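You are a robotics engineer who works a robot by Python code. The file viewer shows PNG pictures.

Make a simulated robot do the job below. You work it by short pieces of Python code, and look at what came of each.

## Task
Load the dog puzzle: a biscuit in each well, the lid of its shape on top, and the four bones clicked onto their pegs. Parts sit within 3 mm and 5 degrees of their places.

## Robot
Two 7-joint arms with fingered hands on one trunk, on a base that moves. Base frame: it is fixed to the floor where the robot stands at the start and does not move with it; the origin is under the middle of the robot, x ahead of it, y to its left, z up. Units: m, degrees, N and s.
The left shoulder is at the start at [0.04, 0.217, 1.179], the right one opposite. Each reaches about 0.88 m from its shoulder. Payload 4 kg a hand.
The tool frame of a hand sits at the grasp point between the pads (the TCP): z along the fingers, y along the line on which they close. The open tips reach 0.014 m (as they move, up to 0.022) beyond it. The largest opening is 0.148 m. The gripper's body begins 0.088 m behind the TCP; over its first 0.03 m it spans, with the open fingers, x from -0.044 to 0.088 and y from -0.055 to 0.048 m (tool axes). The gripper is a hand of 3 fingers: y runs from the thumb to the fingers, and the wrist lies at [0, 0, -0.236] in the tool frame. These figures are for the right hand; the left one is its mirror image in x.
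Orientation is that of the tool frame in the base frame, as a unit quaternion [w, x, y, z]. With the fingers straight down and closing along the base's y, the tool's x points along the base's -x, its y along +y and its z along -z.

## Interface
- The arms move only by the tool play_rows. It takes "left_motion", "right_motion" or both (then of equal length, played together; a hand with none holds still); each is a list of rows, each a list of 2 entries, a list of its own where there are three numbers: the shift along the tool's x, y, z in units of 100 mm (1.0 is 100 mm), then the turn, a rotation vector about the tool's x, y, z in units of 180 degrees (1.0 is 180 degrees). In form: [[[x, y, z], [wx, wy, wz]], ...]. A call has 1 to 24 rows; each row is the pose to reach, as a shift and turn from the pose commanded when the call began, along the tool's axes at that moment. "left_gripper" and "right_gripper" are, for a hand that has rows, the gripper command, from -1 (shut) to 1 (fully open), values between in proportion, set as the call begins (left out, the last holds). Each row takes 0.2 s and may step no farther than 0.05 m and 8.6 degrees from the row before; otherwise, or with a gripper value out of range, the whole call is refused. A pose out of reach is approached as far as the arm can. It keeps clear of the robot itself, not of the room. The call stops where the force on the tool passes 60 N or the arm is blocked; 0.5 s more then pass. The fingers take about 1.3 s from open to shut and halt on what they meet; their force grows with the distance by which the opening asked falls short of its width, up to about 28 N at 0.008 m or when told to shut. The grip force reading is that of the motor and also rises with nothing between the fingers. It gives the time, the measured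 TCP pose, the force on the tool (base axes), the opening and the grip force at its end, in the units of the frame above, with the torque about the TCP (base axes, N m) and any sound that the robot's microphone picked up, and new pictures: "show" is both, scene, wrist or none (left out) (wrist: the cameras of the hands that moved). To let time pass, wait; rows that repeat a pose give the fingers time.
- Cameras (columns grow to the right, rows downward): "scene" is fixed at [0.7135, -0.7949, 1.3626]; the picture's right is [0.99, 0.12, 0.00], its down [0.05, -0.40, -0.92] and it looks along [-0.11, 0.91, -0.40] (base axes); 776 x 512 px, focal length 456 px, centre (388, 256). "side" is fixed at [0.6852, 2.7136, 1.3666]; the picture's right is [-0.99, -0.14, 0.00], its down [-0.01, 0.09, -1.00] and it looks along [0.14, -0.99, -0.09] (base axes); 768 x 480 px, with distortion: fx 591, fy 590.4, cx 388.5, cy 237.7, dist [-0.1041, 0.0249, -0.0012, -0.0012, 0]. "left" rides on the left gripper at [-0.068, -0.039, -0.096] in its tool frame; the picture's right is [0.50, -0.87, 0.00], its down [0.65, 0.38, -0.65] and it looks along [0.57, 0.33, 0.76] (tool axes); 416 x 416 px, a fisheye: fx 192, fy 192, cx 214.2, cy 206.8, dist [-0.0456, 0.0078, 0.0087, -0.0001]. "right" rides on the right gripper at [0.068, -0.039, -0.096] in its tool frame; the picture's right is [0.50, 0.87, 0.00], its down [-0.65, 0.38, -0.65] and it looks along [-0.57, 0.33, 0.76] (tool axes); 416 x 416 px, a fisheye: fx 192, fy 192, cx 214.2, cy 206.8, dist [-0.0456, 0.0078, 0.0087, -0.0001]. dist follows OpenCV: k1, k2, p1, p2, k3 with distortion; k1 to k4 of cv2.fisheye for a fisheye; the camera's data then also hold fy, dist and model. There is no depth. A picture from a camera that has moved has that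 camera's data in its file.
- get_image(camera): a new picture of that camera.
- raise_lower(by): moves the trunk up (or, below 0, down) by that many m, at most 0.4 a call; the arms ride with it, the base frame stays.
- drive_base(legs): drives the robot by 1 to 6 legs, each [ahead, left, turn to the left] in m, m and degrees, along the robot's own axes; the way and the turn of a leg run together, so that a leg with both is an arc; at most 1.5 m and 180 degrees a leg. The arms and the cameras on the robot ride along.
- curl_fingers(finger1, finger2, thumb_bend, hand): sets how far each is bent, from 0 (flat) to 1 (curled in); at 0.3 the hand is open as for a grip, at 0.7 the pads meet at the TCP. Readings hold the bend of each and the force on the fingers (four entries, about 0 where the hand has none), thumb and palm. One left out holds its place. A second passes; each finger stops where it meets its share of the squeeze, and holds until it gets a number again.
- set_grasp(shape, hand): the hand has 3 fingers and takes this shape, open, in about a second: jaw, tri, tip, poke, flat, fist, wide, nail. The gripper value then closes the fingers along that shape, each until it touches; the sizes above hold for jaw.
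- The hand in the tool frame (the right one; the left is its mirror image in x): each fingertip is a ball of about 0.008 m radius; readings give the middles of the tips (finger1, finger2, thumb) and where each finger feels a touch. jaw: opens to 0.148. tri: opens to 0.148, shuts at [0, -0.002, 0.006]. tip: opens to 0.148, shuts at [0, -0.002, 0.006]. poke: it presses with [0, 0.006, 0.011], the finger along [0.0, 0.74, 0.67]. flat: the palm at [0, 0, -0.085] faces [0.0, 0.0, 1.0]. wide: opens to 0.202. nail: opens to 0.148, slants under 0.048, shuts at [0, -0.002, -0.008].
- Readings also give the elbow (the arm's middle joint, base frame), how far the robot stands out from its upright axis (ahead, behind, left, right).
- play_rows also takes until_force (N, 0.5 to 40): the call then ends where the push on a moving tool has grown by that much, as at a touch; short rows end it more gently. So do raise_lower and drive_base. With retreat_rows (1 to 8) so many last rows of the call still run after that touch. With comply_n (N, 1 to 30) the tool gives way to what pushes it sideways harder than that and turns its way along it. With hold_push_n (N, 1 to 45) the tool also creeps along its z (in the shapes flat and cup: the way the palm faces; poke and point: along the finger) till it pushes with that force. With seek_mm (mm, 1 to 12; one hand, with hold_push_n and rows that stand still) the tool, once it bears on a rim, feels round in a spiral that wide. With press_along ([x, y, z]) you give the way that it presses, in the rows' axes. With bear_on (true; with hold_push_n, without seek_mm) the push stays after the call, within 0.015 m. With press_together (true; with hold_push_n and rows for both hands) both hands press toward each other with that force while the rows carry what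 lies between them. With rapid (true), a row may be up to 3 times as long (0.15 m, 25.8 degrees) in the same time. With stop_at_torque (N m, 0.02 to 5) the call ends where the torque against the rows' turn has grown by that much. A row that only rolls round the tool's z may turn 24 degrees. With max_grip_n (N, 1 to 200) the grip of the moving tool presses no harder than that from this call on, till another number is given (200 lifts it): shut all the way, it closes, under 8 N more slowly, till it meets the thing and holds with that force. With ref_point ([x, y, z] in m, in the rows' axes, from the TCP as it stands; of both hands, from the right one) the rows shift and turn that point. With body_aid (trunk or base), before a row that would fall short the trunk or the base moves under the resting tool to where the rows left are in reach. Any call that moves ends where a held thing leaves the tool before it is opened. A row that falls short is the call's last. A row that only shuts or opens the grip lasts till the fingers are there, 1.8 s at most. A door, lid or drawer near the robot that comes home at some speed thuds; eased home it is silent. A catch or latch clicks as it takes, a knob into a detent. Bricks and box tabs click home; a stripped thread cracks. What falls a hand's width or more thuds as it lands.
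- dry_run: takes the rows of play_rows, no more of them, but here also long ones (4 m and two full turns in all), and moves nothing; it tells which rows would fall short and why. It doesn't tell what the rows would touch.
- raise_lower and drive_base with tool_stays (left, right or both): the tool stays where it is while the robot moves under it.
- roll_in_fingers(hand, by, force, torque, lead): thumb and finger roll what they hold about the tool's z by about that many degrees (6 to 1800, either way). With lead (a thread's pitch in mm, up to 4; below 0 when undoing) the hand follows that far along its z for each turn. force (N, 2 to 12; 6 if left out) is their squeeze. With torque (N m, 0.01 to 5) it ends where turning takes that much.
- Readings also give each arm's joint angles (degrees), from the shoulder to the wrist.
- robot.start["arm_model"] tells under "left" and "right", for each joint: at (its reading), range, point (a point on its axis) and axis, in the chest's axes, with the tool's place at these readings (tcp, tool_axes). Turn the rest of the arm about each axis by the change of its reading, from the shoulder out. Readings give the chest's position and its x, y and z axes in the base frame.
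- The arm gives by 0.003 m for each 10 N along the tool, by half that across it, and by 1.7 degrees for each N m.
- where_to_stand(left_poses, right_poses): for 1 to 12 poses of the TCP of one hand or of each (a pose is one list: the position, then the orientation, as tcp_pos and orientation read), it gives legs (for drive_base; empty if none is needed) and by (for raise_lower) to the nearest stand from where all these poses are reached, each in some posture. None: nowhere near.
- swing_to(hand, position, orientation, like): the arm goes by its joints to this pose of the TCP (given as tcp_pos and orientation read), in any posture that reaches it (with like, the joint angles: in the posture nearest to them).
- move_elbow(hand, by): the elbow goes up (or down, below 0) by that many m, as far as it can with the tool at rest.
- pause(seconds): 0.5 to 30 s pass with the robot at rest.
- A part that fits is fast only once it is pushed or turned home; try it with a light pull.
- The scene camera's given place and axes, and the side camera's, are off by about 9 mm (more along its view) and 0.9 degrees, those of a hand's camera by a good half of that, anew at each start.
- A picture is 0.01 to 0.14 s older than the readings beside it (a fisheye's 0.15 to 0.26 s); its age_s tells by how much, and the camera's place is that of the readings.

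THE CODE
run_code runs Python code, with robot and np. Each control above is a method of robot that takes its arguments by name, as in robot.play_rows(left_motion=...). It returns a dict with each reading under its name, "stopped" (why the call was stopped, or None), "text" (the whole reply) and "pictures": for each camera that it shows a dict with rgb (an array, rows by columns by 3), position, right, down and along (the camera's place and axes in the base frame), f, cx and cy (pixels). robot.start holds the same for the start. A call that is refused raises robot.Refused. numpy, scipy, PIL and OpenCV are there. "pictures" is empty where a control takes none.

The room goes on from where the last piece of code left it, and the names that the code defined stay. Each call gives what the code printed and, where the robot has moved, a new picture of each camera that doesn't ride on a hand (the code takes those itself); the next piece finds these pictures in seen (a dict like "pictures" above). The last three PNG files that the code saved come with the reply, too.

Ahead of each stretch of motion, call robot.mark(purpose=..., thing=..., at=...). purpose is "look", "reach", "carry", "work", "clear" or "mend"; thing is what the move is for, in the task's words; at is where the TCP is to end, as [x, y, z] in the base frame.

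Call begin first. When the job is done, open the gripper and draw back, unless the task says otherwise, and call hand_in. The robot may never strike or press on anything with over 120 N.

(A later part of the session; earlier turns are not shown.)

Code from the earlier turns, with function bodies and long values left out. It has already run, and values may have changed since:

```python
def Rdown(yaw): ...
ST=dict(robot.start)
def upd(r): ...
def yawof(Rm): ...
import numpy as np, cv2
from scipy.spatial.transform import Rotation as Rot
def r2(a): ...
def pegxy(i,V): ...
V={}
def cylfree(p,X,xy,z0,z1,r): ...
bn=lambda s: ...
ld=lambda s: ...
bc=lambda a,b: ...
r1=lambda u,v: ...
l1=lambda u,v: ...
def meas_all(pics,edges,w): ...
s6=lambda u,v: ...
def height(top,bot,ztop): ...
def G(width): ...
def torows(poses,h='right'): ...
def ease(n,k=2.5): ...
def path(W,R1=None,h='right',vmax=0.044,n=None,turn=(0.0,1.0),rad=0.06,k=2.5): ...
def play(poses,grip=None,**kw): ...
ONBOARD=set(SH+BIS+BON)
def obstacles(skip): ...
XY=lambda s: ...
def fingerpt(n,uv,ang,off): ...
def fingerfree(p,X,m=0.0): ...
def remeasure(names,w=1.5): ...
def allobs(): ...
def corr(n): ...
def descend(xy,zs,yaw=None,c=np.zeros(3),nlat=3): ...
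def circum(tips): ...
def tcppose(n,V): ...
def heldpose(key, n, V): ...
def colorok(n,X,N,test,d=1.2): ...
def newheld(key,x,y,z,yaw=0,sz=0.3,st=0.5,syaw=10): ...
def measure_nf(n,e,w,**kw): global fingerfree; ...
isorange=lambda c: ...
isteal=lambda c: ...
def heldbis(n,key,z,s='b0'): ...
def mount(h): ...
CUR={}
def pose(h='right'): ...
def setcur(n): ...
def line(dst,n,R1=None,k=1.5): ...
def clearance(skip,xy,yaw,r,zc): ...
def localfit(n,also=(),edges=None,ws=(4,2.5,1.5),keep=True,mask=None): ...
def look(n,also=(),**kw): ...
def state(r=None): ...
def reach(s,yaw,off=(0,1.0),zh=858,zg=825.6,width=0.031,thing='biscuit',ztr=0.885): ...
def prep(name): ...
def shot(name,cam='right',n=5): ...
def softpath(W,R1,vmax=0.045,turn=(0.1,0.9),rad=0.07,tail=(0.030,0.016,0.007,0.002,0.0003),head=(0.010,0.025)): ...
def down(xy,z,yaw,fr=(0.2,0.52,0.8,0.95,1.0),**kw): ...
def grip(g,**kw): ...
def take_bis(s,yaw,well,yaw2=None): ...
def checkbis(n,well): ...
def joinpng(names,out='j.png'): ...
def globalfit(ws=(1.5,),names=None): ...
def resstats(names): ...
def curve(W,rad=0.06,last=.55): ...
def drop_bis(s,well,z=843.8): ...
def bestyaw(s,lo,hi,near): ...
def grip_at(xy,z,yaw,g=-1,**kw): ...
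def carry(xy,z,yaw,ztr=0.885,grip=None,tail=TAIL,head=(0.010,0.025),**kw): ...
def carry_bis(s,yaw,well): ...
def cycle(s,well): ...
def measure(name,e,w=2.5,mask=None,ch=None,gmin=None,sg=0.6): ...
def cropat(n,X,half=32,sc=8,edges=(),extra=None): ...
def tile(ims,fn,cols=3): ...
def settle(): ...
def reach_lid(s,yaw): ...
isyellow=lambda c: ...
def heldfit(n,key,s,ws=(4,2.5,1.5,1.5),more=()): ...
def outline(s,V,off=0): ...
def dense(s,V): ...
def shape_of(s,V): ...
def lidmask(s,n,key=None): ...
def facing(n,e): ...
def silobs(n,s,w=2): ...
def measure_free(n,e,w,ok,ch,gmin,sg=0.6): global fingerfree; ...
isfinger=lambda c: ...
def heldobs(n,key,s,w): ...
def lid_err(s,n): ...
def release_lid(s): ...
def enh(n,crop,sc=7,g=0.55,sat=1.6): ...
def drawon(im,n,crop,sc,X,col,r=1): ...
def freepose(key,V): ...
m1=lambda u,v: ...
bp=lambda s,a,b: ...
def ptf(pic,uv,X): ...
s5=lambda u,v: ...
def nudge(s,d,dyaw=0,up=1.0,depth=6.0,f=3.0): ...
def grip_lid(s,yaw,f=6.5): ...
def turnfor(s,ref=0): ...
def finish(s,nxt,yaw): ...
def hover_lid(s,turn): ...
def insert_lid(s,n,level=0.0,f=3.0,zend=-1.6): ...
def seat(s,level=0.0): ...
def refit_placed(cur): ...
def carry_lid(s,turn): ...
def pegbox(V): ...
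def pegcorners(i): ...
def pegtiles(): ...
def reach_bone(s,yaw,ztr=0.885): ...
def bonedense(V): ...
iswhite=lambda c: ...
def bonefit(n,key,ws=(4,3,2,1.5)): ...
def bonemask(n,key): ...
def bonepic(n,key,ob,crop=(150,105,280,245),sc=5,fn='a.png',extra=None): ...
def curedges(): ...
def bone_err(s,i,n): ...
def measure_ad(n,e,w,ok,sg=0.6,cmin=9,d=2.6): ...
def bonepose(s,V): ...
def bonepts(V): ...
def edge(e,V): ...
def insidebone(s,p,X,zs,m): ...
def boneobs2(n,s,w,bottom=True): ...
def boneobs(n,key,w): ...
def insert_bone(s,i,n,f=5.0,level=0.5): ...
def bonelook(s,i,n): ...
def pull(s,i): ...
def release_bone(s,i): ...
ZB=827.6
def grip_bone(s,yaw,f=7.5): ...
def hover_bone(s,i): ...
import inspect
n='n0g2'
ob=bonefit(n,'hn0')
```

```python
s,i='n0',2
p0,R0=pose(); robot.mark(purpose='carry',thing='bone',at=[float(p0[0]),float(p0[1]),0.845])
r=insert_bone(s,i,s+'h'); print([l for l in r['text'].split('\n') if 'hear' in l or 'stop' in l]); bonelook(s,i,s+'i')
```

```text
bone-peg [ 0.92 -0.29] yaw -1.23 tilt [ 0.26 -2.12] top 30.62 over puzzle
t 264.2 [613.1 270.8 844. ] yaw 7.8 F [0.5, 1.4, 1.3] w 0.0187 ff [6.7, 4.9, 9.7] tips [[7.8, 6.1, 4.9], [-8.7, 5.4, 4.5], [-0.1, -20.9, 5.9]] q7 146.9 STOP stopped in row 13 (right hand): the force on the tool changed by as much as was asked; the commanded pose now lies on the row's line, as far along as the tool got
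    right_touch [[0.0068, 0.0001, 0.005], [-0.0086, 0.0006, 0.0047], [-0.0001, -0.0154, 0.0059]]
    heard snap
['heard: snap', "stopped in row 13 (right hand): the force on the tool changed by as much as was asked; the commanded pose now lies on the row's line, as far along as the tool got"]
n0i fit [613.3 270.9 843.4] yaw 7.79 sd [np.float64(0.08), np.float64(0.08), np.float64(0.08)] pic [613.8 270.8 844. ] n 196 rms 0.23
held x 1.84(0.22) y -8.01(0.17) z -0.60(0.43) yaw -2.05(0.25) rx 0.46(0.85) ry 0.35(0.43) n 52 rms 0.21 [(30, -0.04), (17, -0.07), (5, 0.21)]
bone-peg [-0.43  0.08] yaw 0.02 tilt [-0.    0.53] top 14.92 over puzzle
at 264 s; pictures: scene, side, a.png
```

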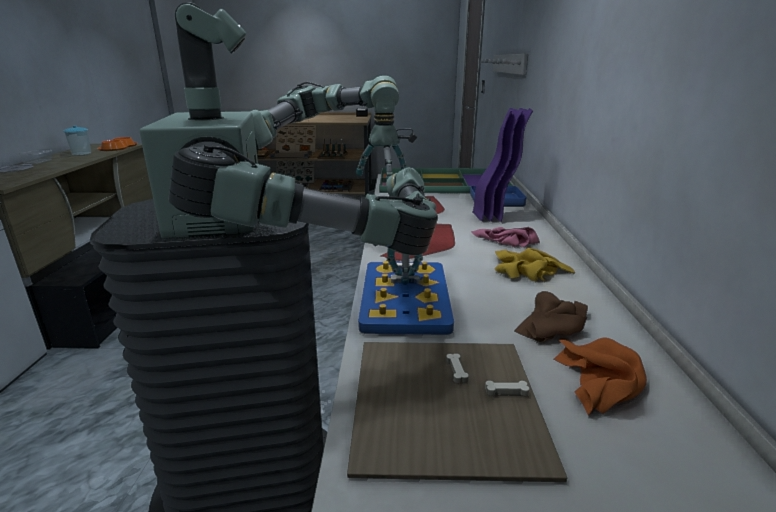

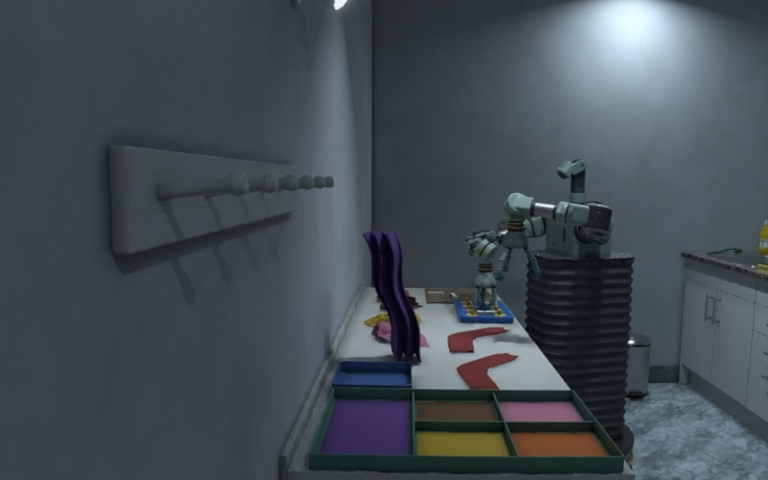

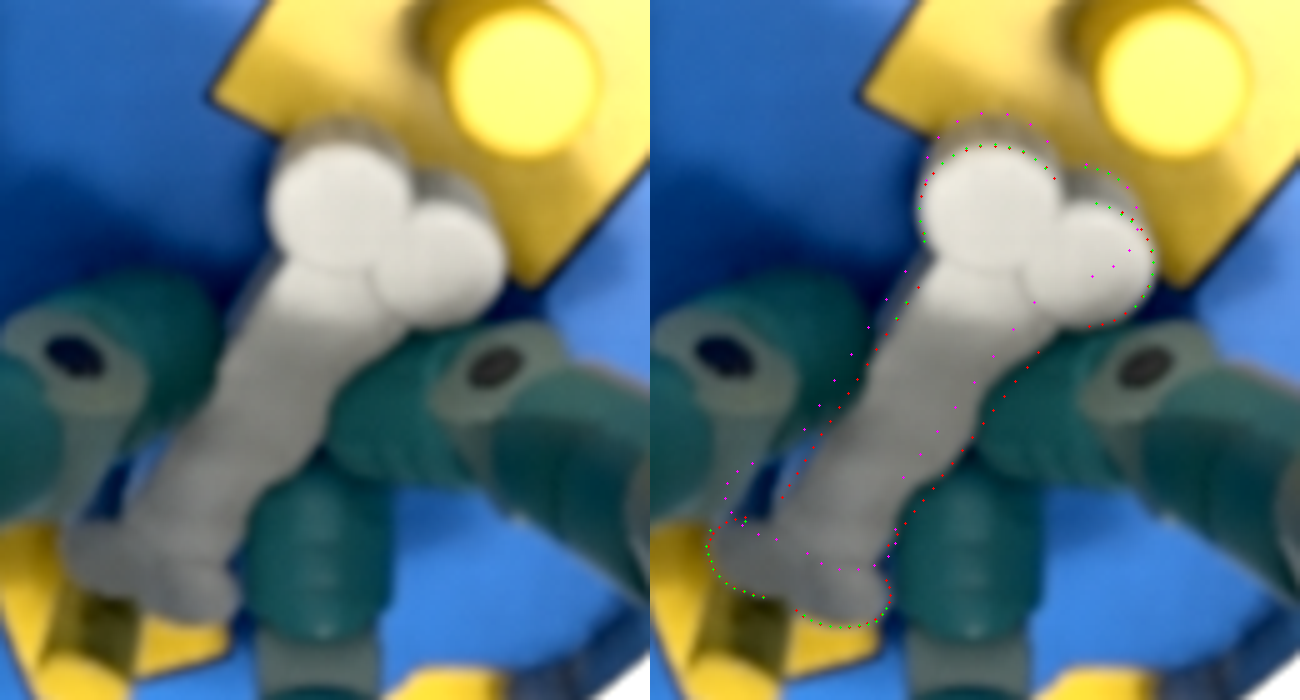

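```python
r=pull('n0',2); print([l for l in r['text'].split('\n') if 'hear' in l or 'stop' in l])
```

```text
t 265.6 [613.1 270.6 844.3] yaw 7.8 F [0.2, -0.3, 0.5] w 0.0187 ff [6.0, 4.5, 9.2] tips [[7.8, 6.1, 4.9], [-8.7, 5.4, 4.5], [-0.1, -20.9, 5.9]] q7 147.0 STOP stopped in row 5 (right hand): the force on the tool changed by as much as was asked; the commanded pose now lies on the row's line, as far along as the tool got
    right_touch [[0.0068, 0.0011, 0.0049], [-0.0091, 0.0009, 0.0032], [0.0003, -0.0162, 0.0063]]
n0p fit [613.3 270.5 844. ] yaw 7.78 sd [np.float64(0.08), np.float64(0.09), np.float64(0.08)] pic [613.7 270.6 844.3] n 197 rms 0.22
held x 1.81(0.22) y -7.74(0.18) z -0.83(0.44) yaw -2.00(0.27) rx 0.30(0.87) ry 0.44(0.45) n 52 rms 0.29 [(30, -0.02), (17, 0.01), (5, 0.28)]
bone-peg [-0.56 -0.01] yaw 0.04 tilt [0.13 0.64] top 15.21 over puzzle
["stopped in row 5 (right hand): the force on the tool changed by as much as was asked; the commanded pose now lies on the row's line, as far along as the tool got"]
at 266 s; pictures: scene, side, a.png
```

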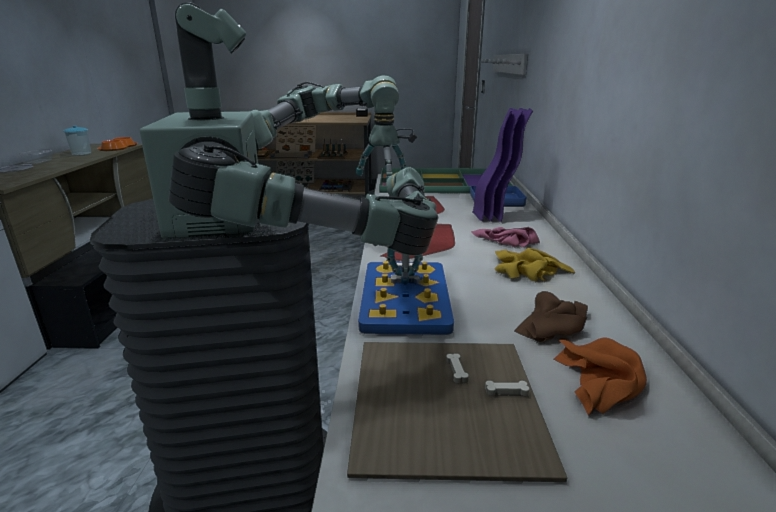

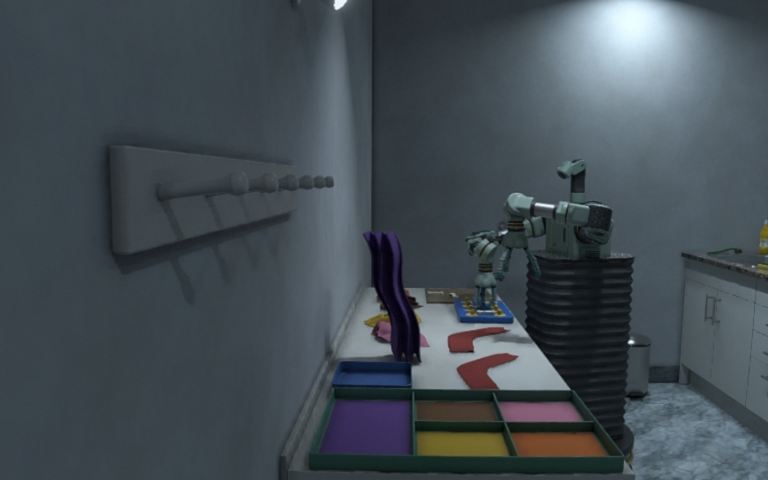

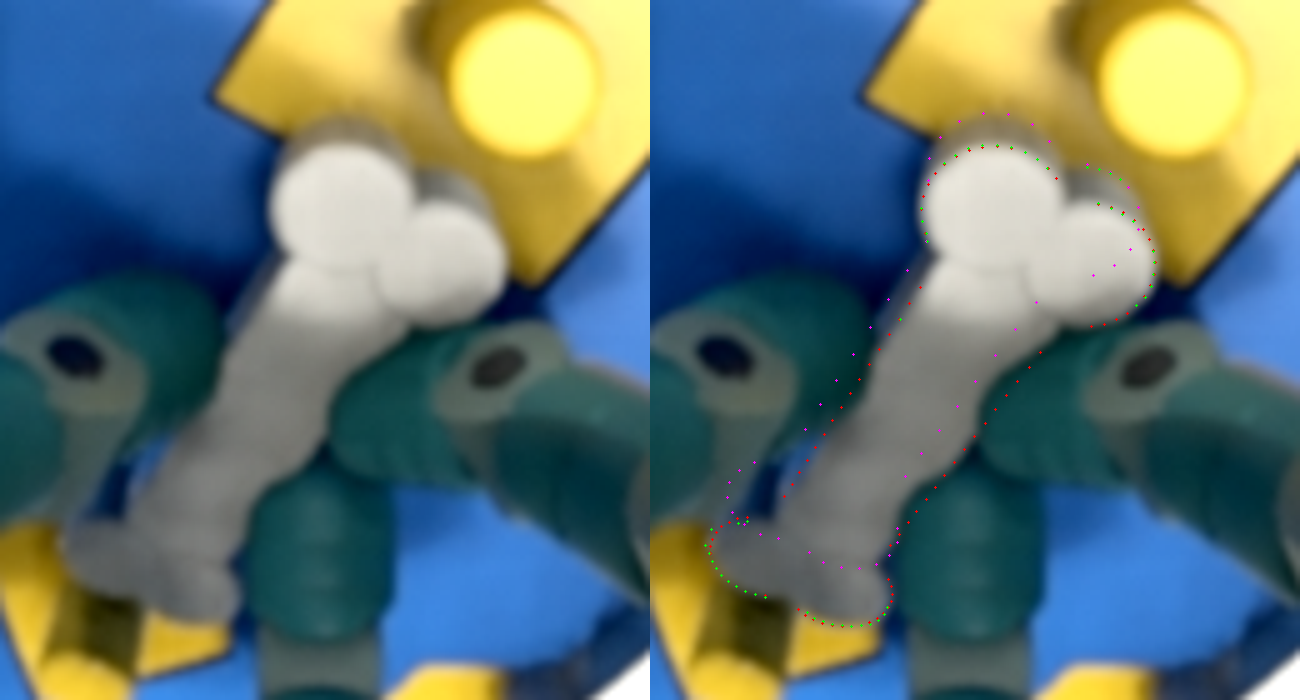

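```python
release_bone('n0',2)
print(V['n2.yaw'],XY('n2'))
print(reach_bone('n2',V['n2.yaw']))
```

```text
t 266.8 [613.7 272.8 845.6] yaw 7.8 F [0.5, -0.4, 0.3] w 0.0557 ff [0.0, 0.0, 0.0] tips [[28.0, 17.1, 6.1], [-29.4, 17.4, 6.7], [-0.7, -36.9, 6.4]] q7 147.0 
    right_mean force [0.05, -0.19, 0.08]
n0r fit [612.8 273.  844.7] yaw 7.80 sd [np.float64(0.08), np.float64(0.08), np.float64(0.08)] pic [613.2 273.2 844.8] n 200 rms 0.23
pb2.x -0.33(0.21)  pb2.y 0.32(0.15)  pb2.z 15.01(0.43)  pb2.yaw 0.03(0.21)  pb2.rx -0.01(0.70)  pb2.ry -0.04(0.44)
6.771156400106166 [ 836.7944 -123.2602]
t 271.1 [ 835.4 -112.8  829.9] yaw 6.9 F [0.1, -0.7, -0.1] w 0.0553 ff [0.0, 0.0, 0.0] tips [[29.6, 17.0, 6.3], [-29.8, 16.3, 5.8], [-0.5, -35.7, 6.0]] q7 97.9 
n2d fit [ 835.  -111.9  830.2] yaw 6.86 sd [np.float64(0.09), np.float64(0.11), np.float64(0.19)] pic [ 835.2 -112.9  831. ] n 109 rms 0.36
n2.x 836.83(0.04)  n2.y -123.26(0.03)  n2.yaw 6.77(0.08)
off in hand [  0.51 -11.51]
True
at 272 s; pictures: scene, side, b.png, c.png
```

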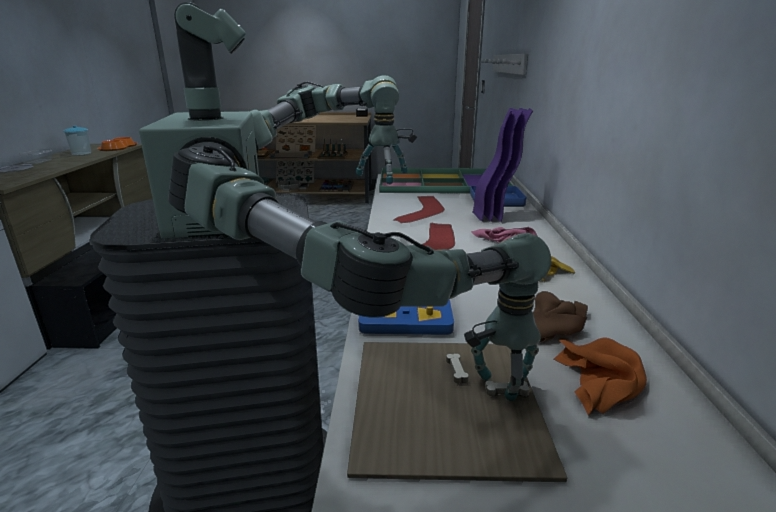

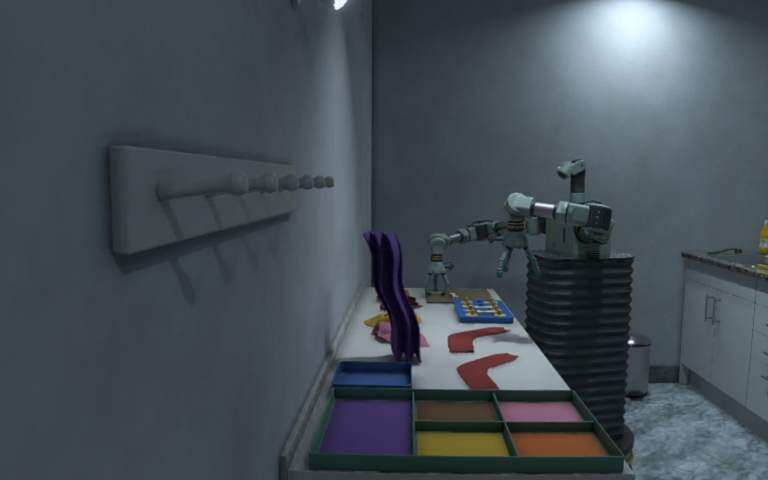

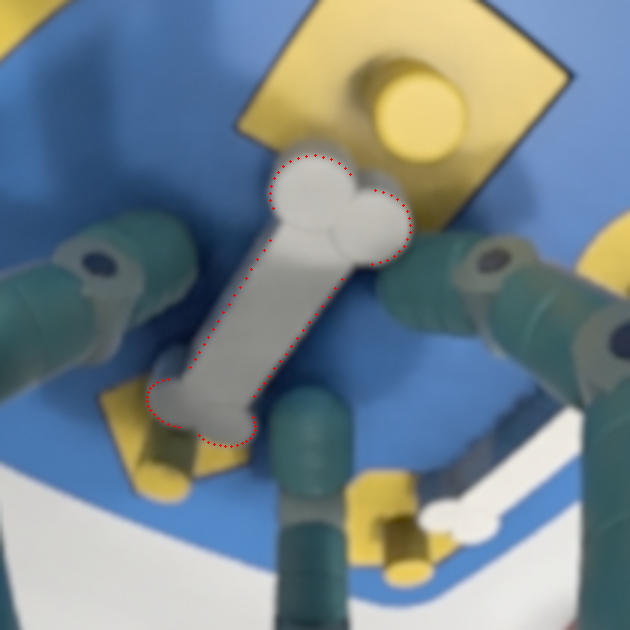

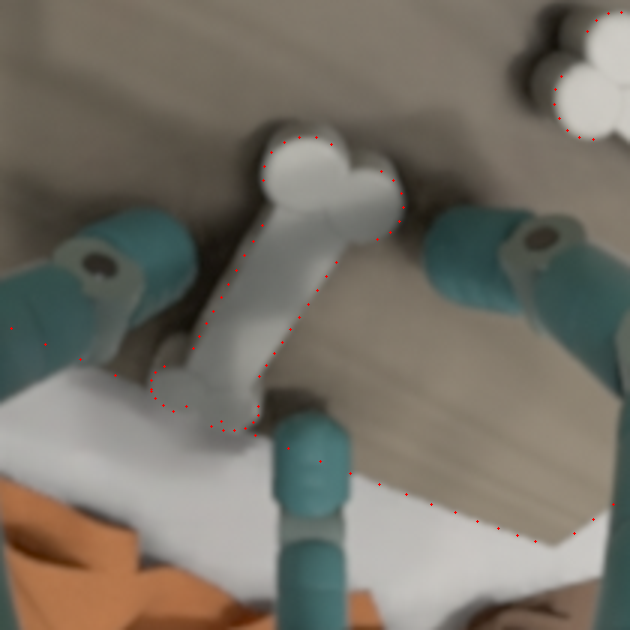

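```python
def grip_bone(s,yaw,f=7.5,more=7):
    grip_at(XY(s)-r2(yaw)@[0,-6.8],ZB,yaw,max_grip_n=f,more=more); ONBOARD.discard(s)
    if min(ST['right_finger forces'][i] for i in(0,1,4))<=2: state(upd(robot.pause(seconds=0.5)))
    n=s+'g'; shot(n,n=5); prep(n); localfit(n,mask=lambda p,X:cylfree(p,X,XY(s),812,826,44))
    T,Rt=pose(); y=yawof(Rt); key='h'+s
    newheld(key,0,-6.5,V['bd.z']+V['bone.h']-T[2]*1000,V[s+'.yaw']-y,sz=0.5,st=1.0,syaw=3); print('expected z %.2f'%V[key+'.z'])
    ob=bonefit(n,key); V[key+'.z']+=0.5; return min(ST['right_finger forces'][i] for i in(0,1,4))>1
if grip_bone('n2',V['n2.yaw']): print(hover_bone('n2',1))
```

```text
t 274.7 [ 835.4 -116.7  828.4] yaw 6.4 F [0.7, 0.2, -0.1] w 0.0215 ff [3.3, 3.6, 6.4] tips [[7.7, 5.4, 3.5], [-7.0, 7.2, 4.3], [0.2, -21.4, 5.0]] q7 97.4 
    right_mean force [-0.06, 0.09, 0.12]
    right_touch [[0.0073, 0.0009, 0.0046], [-0.0072, 0.0008, 0.0042], [0.0008, -0.0157, 0.0055]]
n2g fit [ 836.2 -116.8  827.8] yaw 6.39 sd [np.float64(0.11), np.float64(0.26), np.float64(0.24)] pic [ 836.7 -117.2  827.5] n 71 rms 0.18
expected z -2.93
held x 0.22(0.18) y -6.60(0.21) z -2.32(0.36) yaw -0.04(0.33) rx 1.13(0.80) ry -1.15(0.45) n 55 rms 0.56 [(31, -0.25), (14, -0.05), (10, 0.18)]
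t 279.0 [623.3 188.8 861.5] yaw 5.8 F [0.5, 0.5, -0.5] w 0.0211 ff [4.9, 5.0, 6.5] tips [[7.1, 5.6, 3.2], [-6.4, 5.6, 3.0], [0.2, -21.4, 5.0]] q7 148.9 
    right_touch [[0.004, 0.002, 0.0032], [-0.0039, 0.0027, 0.003], [0.0001, -0.016, 0.005]]
n2h fit [622.  187.7 861.1] yaw 5.85 sd [np.float64(0.08), np.float64(0.11), np.float64(0.09)] pic [622.2 187.7 861. ] n 241 rms 0.26
held x -0.06(0.16) y -6.97(0.16) z -2.40(0.32) yaw -0.03(0.25) rx 0.59(0.90) ry 0.20(0.38) n 57 rms 0.29 [(31, 0.07), (14, -0.07), (12, 0.21)]
bone-peg [-2.24 -0.7 ] yaw 0.09 tilt [ 0.15 -0.5 ] top 30.63 over puzzle
True
at 279 s; pictures: scene, side, a.png
```

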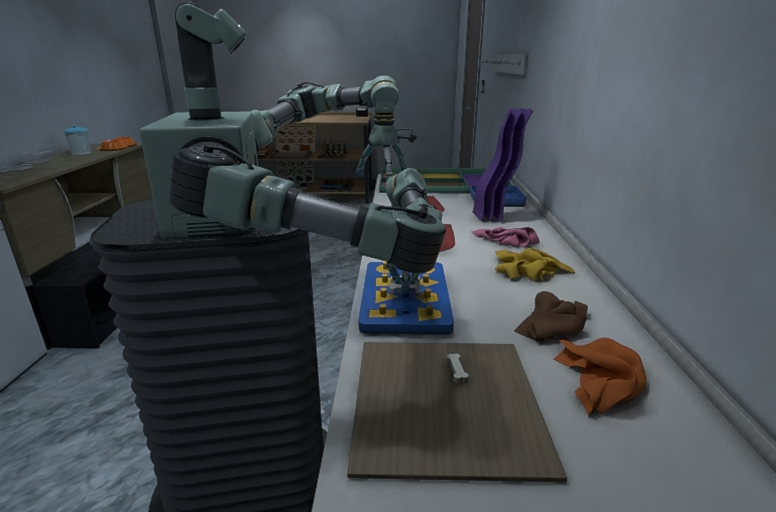

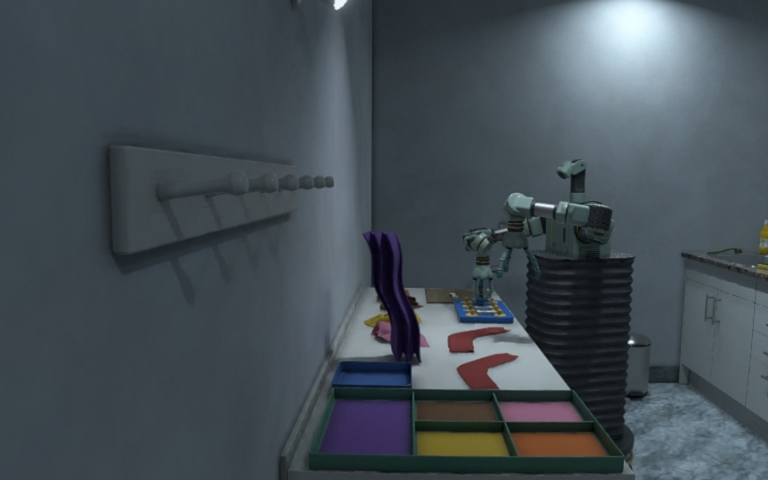

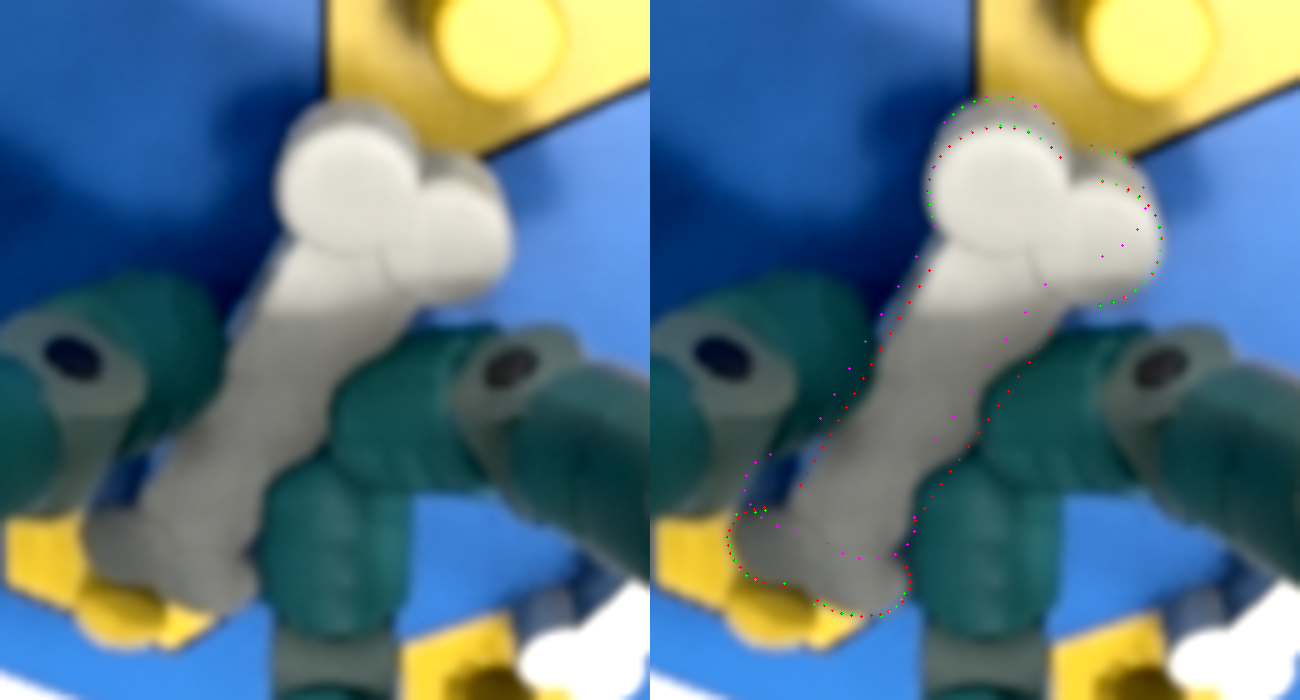

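```python
s,i='n2',1
p0,R0=pose(); robot.mark(purpose='carry',thing='bone',at=[float(p0[0])+0.002,float(p0[1])+0.0007,0.845])
r=insert_bone(s,i,s+'h'); bonelook(s,i,s+'i')
```

```text
bone-peg [-2.24 -0.7 ] yaw 0.09 tilt [ 0.15 -0.5 ] top 30.63 over puzzle
t 282.6 [624.2 188.2 844.4] yaw 5.8 F [-0.9, -1.2, 2.6] w 0.0215 ff [5.4, 5.5, 7.5] tips [[7.1, 5.6, 3.2], [-6.4, 5.6, 3.0], [0.2, -21.4, 5.0]] q7 148.5 STOP stopped in row 13 (right hand): the force on the tool changed by as much as was asked; the commanded pose now lies on the row's line, as far along as the tool got
    right_touch [[0.0043, 0.0031, 0.0026], [-0.0035, 0.0024, 0.0033], [0.0001, -0.0159, 0.0052]]
    heard snap
n2i fit [624.3 188.8 844.2] yaw 5.84 sd [np.float64(0.07), np.float64(0.09), np.float64(0.08)] pic [624.8 190.1 844.2] n 231 rms 0.23
held x -0.61(0.18) y -7.14(0.16) z -1.17(0.36) yaw -0.27(0.25) rx -0.31(0.80) ry -0.08(0.38) n 56 rms 0.17 [(33, -0.01), (13, 0.1), (10, 0.1)]
bone-peg [-0.36  0.02] yaw -0.16 tilt [-0.24  0.45] top 14.99 over puzzle
at 283 s; pictures: scene, side, a.png
```

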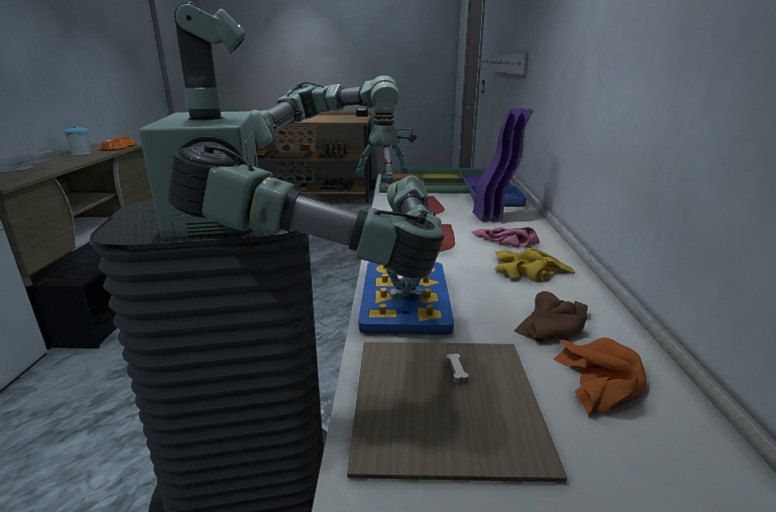

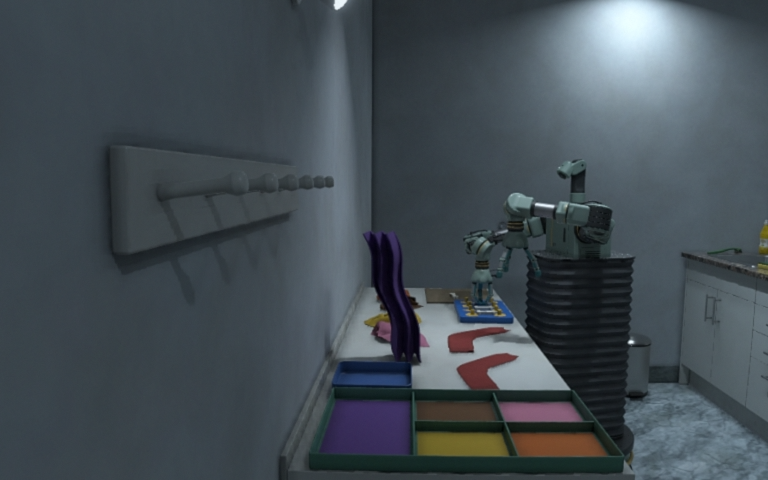

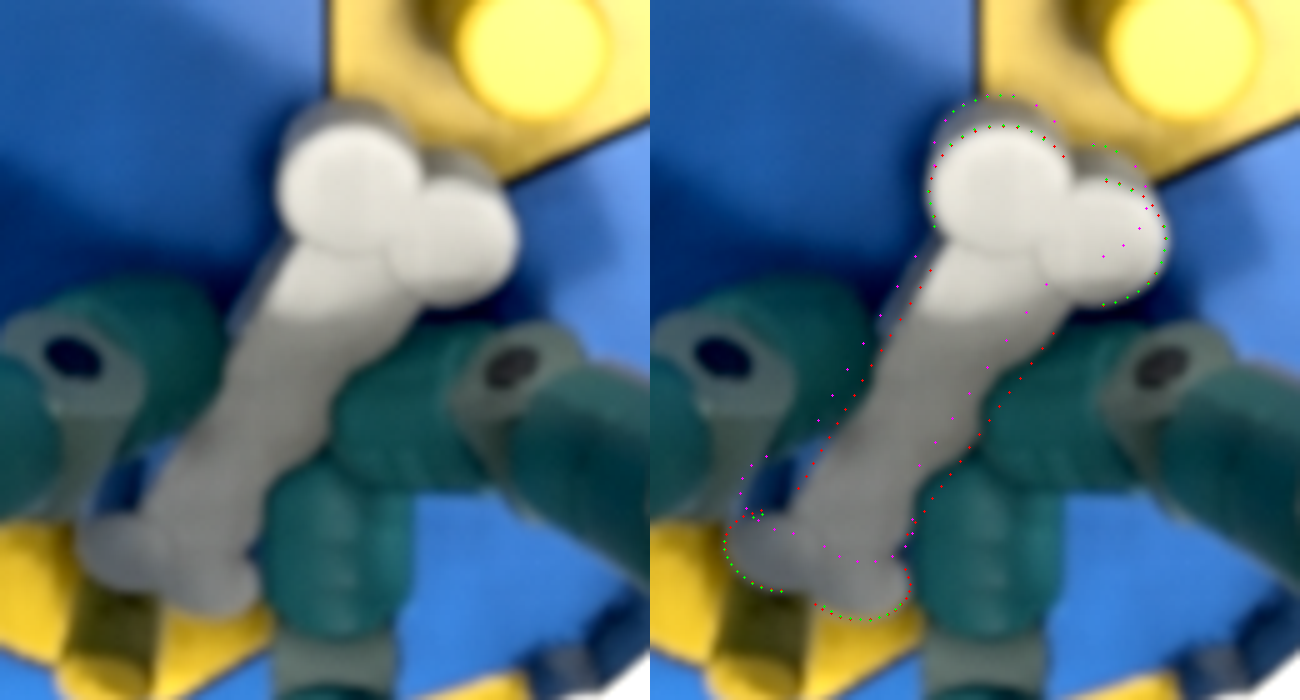

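```python
def pull(s,i,f=3.0):
    p0,R0=pose(); robot.mark(purpose='work',thing='bone',at=[*map(float,p0+[0,0,.002])])
    r=play([(p0+[0,0,z/1000],R0) for z in(0.8,1.5,2.1,2.7,3.2,3.6,3.6)],until_force=f)
    bonelook(s,i,s+'p'); return r
r=pull('n2',1,4.2)
```

```text
t 284.1 [624.8 189.2 846.2] yaw 6.0 F [-0.2, 0.3, -2.2] w 0.0207 ff [4.6, 4.6, 6.0] tips [[7.1, 5.6, 3.2], [-6.4, 5.6, 3.0], [0.2, -21.4, 5.0]] q7 148.6 
    right_touch [[0.005, 0.0011, 0.0039], [-0.0042, 0.0024, 0.0034], [0.0, -0.0161, 0.0042]]
n2p fit [624.  189.1 845.8] yaw 5.85 sd [np.float64(0.07), np.float64(0.1), np.float64(0.08)] pic [624.6 189.6 846.3] n 231 rms 0.27
held x -0.33(0.19) y -7.36(0.17) z -2.70(0.39) yaw -0.23(0.25) rx -0.37(0.84) ry -0.23(0.41) n 53 rms 0.20 [(33, 0.05), (13, 0.12), (7, 0.13)]
bone-peg [-0.34  0.02] yaw -0.10 tilt [-0.35  0.6 ] top 15.03 over puzzle
at 284 s; pictures: scene, side, a.png
```

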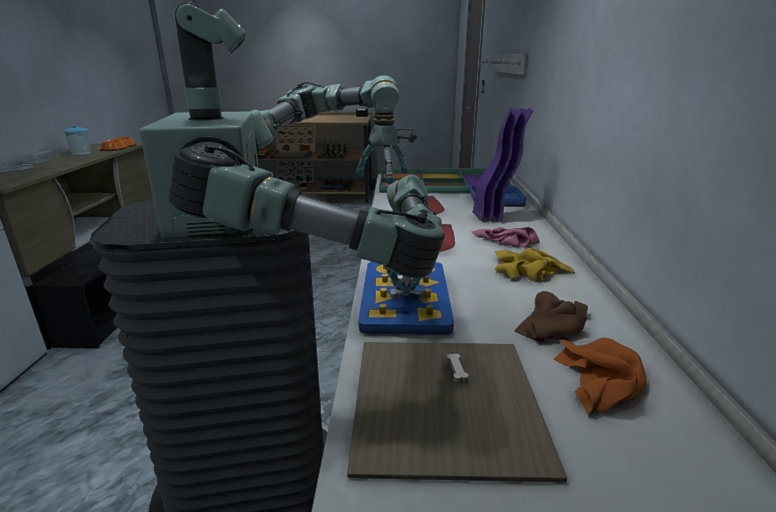

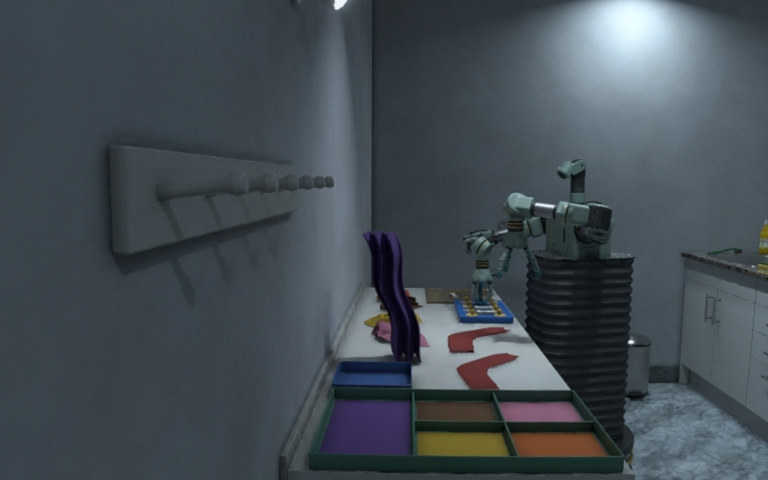

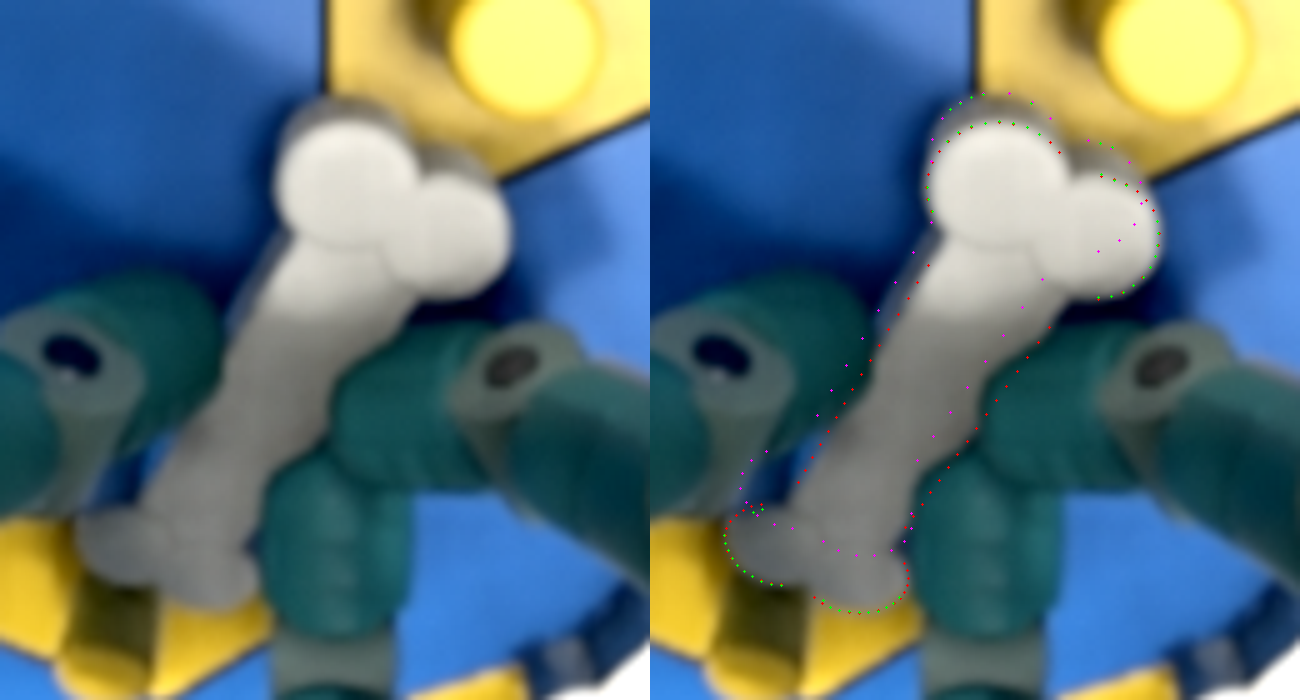

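```python
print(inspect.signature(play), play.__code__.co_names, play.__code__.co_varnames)
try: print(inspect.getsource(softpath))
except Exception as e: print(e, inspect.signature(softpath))
yaw=V['n1.yaw']+180; xy=(XY('n1')-r2(yaw)@[0,-11.5])/1000
p0,R0=pose()
P=softpath([[p0[0],p0[1],0.885],[*xy,0.885],[*xy,(ZB+3)/1000]],Rdown(yaw),vmax=0.048,tail=(0.036,0.026,0.016,0.008,0.002),head=(0.010,0.025))
for p,R in P: print((p*1000).round(1),round(yawof(R),1))
rows=[[list(map(float,R0.T@(p-p0)*10)),list(map(float,Rot.from_matrix(R0.T@R).as_rotvec()/np.pi))] for p,R in P]
print(robot.dry_run(right_motion=rows)['text'])
```

```text
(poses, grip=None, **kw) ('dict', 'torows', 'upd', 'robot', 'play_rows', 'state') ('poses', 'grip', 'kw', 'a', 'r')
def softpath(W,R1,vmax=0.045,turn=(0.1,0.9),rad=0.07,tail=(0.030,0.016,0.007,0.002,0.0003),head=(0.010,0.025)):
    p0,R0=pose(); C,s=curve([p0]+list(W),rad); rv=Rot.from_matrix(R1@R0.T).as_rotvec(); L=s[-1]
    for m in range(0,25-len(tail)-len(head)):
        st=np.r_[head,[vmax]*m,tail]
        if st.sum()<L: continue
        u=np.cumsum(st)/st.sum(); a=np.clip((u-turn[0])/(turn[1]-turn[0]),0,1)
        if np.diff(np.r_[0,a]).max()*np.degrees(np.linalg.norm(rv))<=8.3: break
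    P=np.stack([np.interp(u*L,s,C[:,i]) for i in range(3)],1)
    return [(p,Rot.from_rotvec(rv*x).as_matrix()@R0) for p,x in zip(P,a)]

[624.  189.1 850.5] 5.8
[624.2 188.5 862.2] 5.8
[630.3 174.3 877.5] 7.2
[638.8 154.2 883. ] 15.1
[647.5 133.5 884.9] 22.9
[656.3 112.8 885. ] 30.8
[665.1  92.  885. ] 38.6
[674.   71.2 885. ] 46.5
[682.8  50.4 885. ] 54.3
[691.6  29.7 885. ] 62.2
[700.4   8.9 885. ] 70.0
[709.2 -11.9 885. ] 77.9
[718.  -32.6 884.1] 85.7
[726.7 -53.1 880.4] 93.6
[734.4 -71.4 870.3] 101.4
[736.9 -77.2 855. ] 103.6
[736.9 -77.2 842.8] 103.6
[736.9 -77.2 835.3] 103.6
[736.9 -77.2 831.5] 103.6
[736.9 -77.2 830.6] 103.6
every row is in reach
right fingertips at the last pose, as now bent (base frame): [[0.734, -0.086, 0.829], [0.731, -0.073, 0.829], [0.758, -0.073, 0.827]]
at 284 s; pictures: scene, side
```

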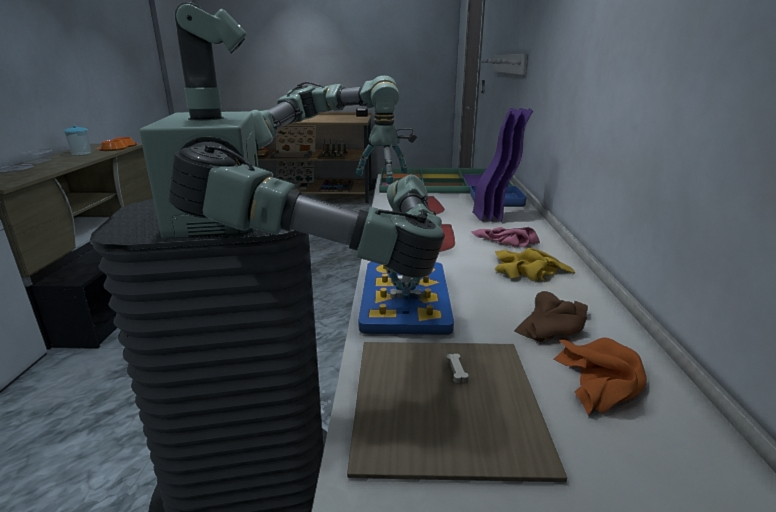

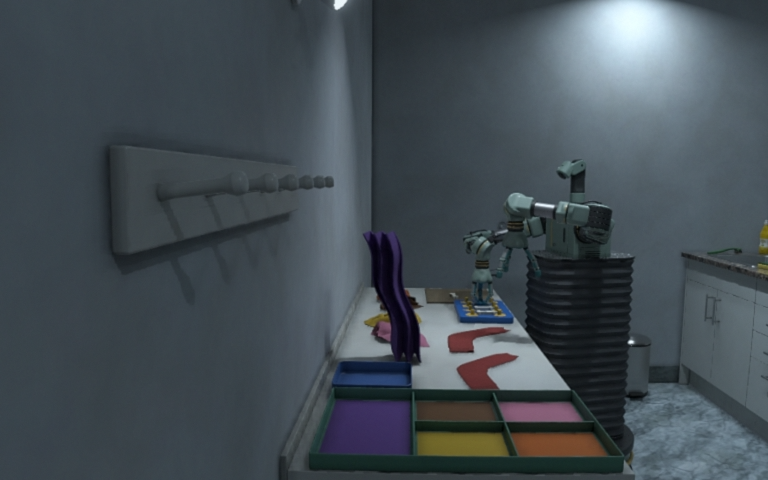

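```python
release_bone('n2',1)
print(reach_bone('n1',V['n1.yaw']+180))
```

```text
t 285.0 [622.9 191.8 847.4] yaw 6.0 F [-0.4, -1.2, -0.2] w 0.0539 ff [0.1, 0.1, 0.1] tips [[30.4, 16.7, 6.3], [-29.7, 16.7, 6.5], [0.3, -34.8, 7.1]] q7 148.6 
    right_mean force [0.06, -0.73, -0.57]
n2r fit [623.6 191.1 847.9] yaw 5.84 sd [np.float64(0.08), np.float64(0.09), np.float64(0.08)] pic [623.5 192.1 847.9] n 228 rms 0.22
pb1.x -0.43(0.20)  pb1.y 0.23(0.15)  pb1.z 15.10(0.41)  pb1.yaw -0.11(0.22)  pb1.rx -0.34(0.70)  pb1.ry -0.11(0.42)
t 290.0 [737.9 -77.7 831.9] yaw 103.5 F [-0.3, -0.1, 0.0] w 0.0535 ff [0.0, 0.1, 0.0] tips [[29.9, 17.6, 5.4], [-29.9, 18.6, 6.4], [0.3, -34.8, 7.1]] q7 26.9 
n1d fit [738.6 -76.7 832.4] yaw 103.54 sd [np.float64(0.12), np.float64(0.17), np.float64(0.22)] pic [740.4 -76.9 833. ] n 99 rms 0.26
n1.x 748.02(0.02)  n1.y -74.51(0.04)  n1.yaw -76.31(0.06)
off in hand [-0.03 -9.65]
True
at 290 s; pictures: scene, side, b.png, c.png
```

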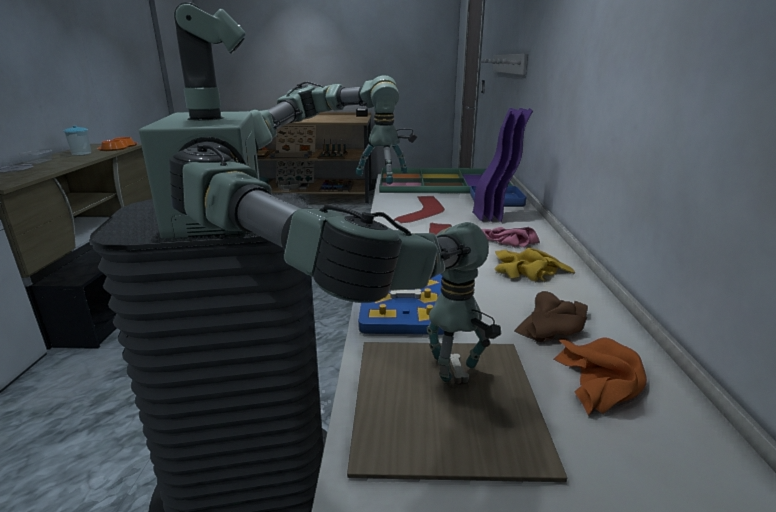

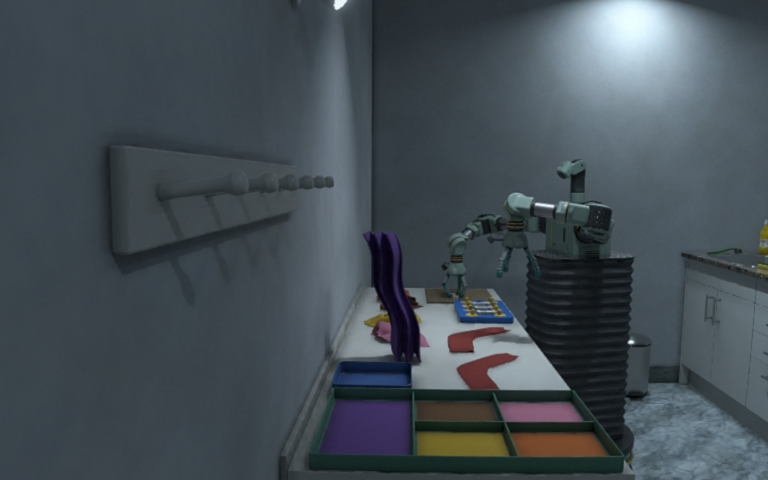

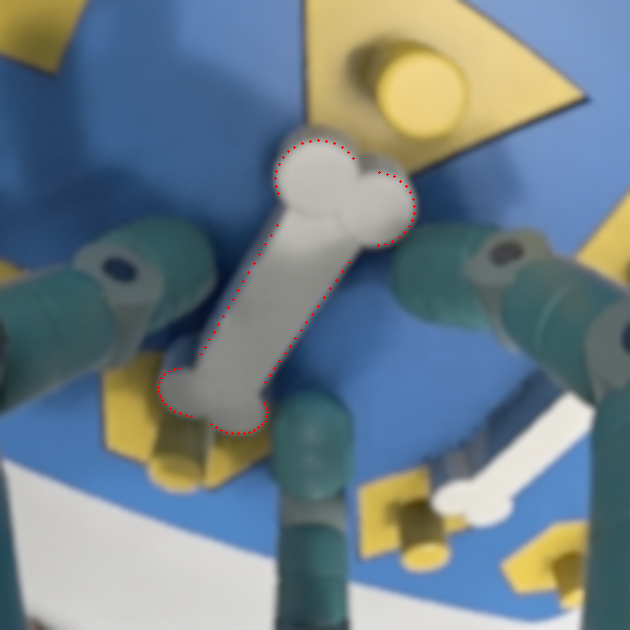

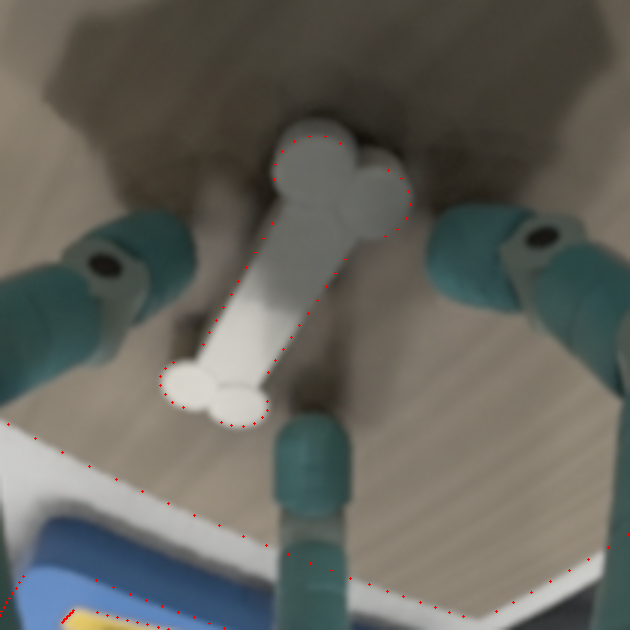

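```python
def grip_bone(s,yaw,f=7.5,more=7):
    grip_at(XY(s)-r2(yaw)@[0,-6.8],ZB,yaw,max_grip_n=f,more=more); ONBOARD.discard(s)
    if min(ST['right_finger forces'][i] for i in(0,1,4))<=2: state(upd(robot.pause(seconds=0.5)))
    n=s+'g'; shot(n,n=5); prep(n); localfit(n,mask=lambda p,X:cylfree(p,X,XY(s),812,826,44))
    T,Rt=pose(); y=yawof(Rt); key='h'+s
    newheld(key,0,-6.5,V['bd.z']+V['bone.h']-T[2]*1000,(V[s+'.yaw']-y+90)%180-90,sz=0.5,st=1.0,syaw=3); print('expected z %.2f'%V[key+'.z'])
    ob=bonefit(n,key); V[key+'.z']+=0.5; return min(ST['right_finger forces'][i] for i in(0,1,4))>1
ok=grip_bone('n1',V['n1.yaw']+180)
if ok:
    key='hn1'; yaw=V['pz.yaw']-V[key+'.yaw']; xy=(pegxy(0,V)-r2(yaw)@XY(key))/1000; p0,R0=pose()
    P=softpath([[p0[0],p0[1],0.887],[*xy,0.887],[*xy,0.8605]],Rdown(yaw),vmax=0.048,head=(0.006,0.016,0.03),tail=(0.036,0.025,0.015,0.007,0.002))
    for p,R in P: print((p*1000).round(1),round(yawof(R),1))
    low=[(p,R) for p,R in P if p[2]<0.872 and p[1]>0.02]
    if abs(yaw-5.7)<6 and all(abs(yawof(R)-yaw)<1.5 and np.hypot(*(p[:2]-xy))<0.004 for p,R in low): print(hover_bone('n1',0))
    else: print('path not clean')
```

```text
t 292.8 [741.  -75.8 826.4] yaw 103.5 F [0.3, -0.3, -0.6] w 0.0191 ff [4.1, 4.4, 6.1] tips [[6.8, 5.1, 4.1], [-7.1, 5.9, 4.0], [-0.2, -22.4, 6.5]] q7 27.1 
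    right_mean force [0.13, 0.01, -0.02]
    right_touch [[0.0057, 0.0008, 0.0035], [-0.0047, 0.0016, 0.0038], [-0.0001, -0.0175, 0.0055]]
n1g fit [741.7 -75.7 826.5] yaw 103.47 sd [np.float64(0.45), np.float64(0.52), np.float64(0.28)] pic [741.4 -75.1 825.5] n 45 rms 0.19
expected z -1.59
held x 0.58(0.29) y -7.02(0.19) z -1.88(0.41) yaw 1.01(0.31) rx 0.62(0.76) ry 0.73(0.56) n 40 rms 0.25 [(26, 0.01), (4, -0.46), (10, 0.82)]
[741.7 -75.7 828.6] 103.5
[741.7 -75.7 834.3] 103.5
[741.7 -75.7 844.9] 103.5
[739.9 -72.7 861.5] 99.6
[734.2 -63.3 874.3] 91.8
[726.4 -50.3 881.8] 84.0
[717.8 -36.  885.5] 76.2
[709.1 -21.5 886.9] 68.4
[700.3  -6.8 887. ] 60.7
[691.5   7.8 887. ] 52.9
[682.7  22.4 887. ] 45.1
[674.  37. 887.] 37.3
[665.2  51.6 887. ] 29.5
[656.4  66.2 886.5] 21.7
[647.6  80.8 885.3] 13.9
[639.   95.2 882.5] 6.2
[633.1 105.  877.2] 4.7
[631.9 107.1 869. ] 4.7
[631.9 107.1 863.7] 4.7
[631.9 107.1 861.2] 4.7
[631.9 107.1 860.5] 4.7
t 297.9 [629.7 105.7 861. ] yaw 5.0 F [0.6, 0.7, 0.4] w 0.0193 ff [4.2, 4.9, 8.3] tips [[7.7, 4.3, 4.2], [-7.2, 5.1, 4.3], [-0.3, -23.3, 5.6]] q7 147.7 
    right_touch [[0.0074, -0.0008, 0.0046], [-0.0066, -0.0011, 0.0049], [0.0001, -0.0174, 0.0049]]
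n1h fit [629.3 105.7 860.9] yaw 4.94 sd [np.float64(0.14), np.float64(0.11), np.float64(0.16)] pic [629.3 105.1 861.6] n 222 rms 0.20
held x 1.74(0.22) y -7.24(0.19) z -1.74(0.48) yaw 0.62(0.33) rx 0.15(1.03) ry 0.81(0.60) n 40 rms 0.57 [(19, 0.09), (8, -0.03), (13, 0.04)]
bone-peg [-1.63 -1.58] yaw -0.17 tilt [0.97 0.27] top 31.14 over puzzle
True
at 298 s; pictures: scene, side, a.png
```

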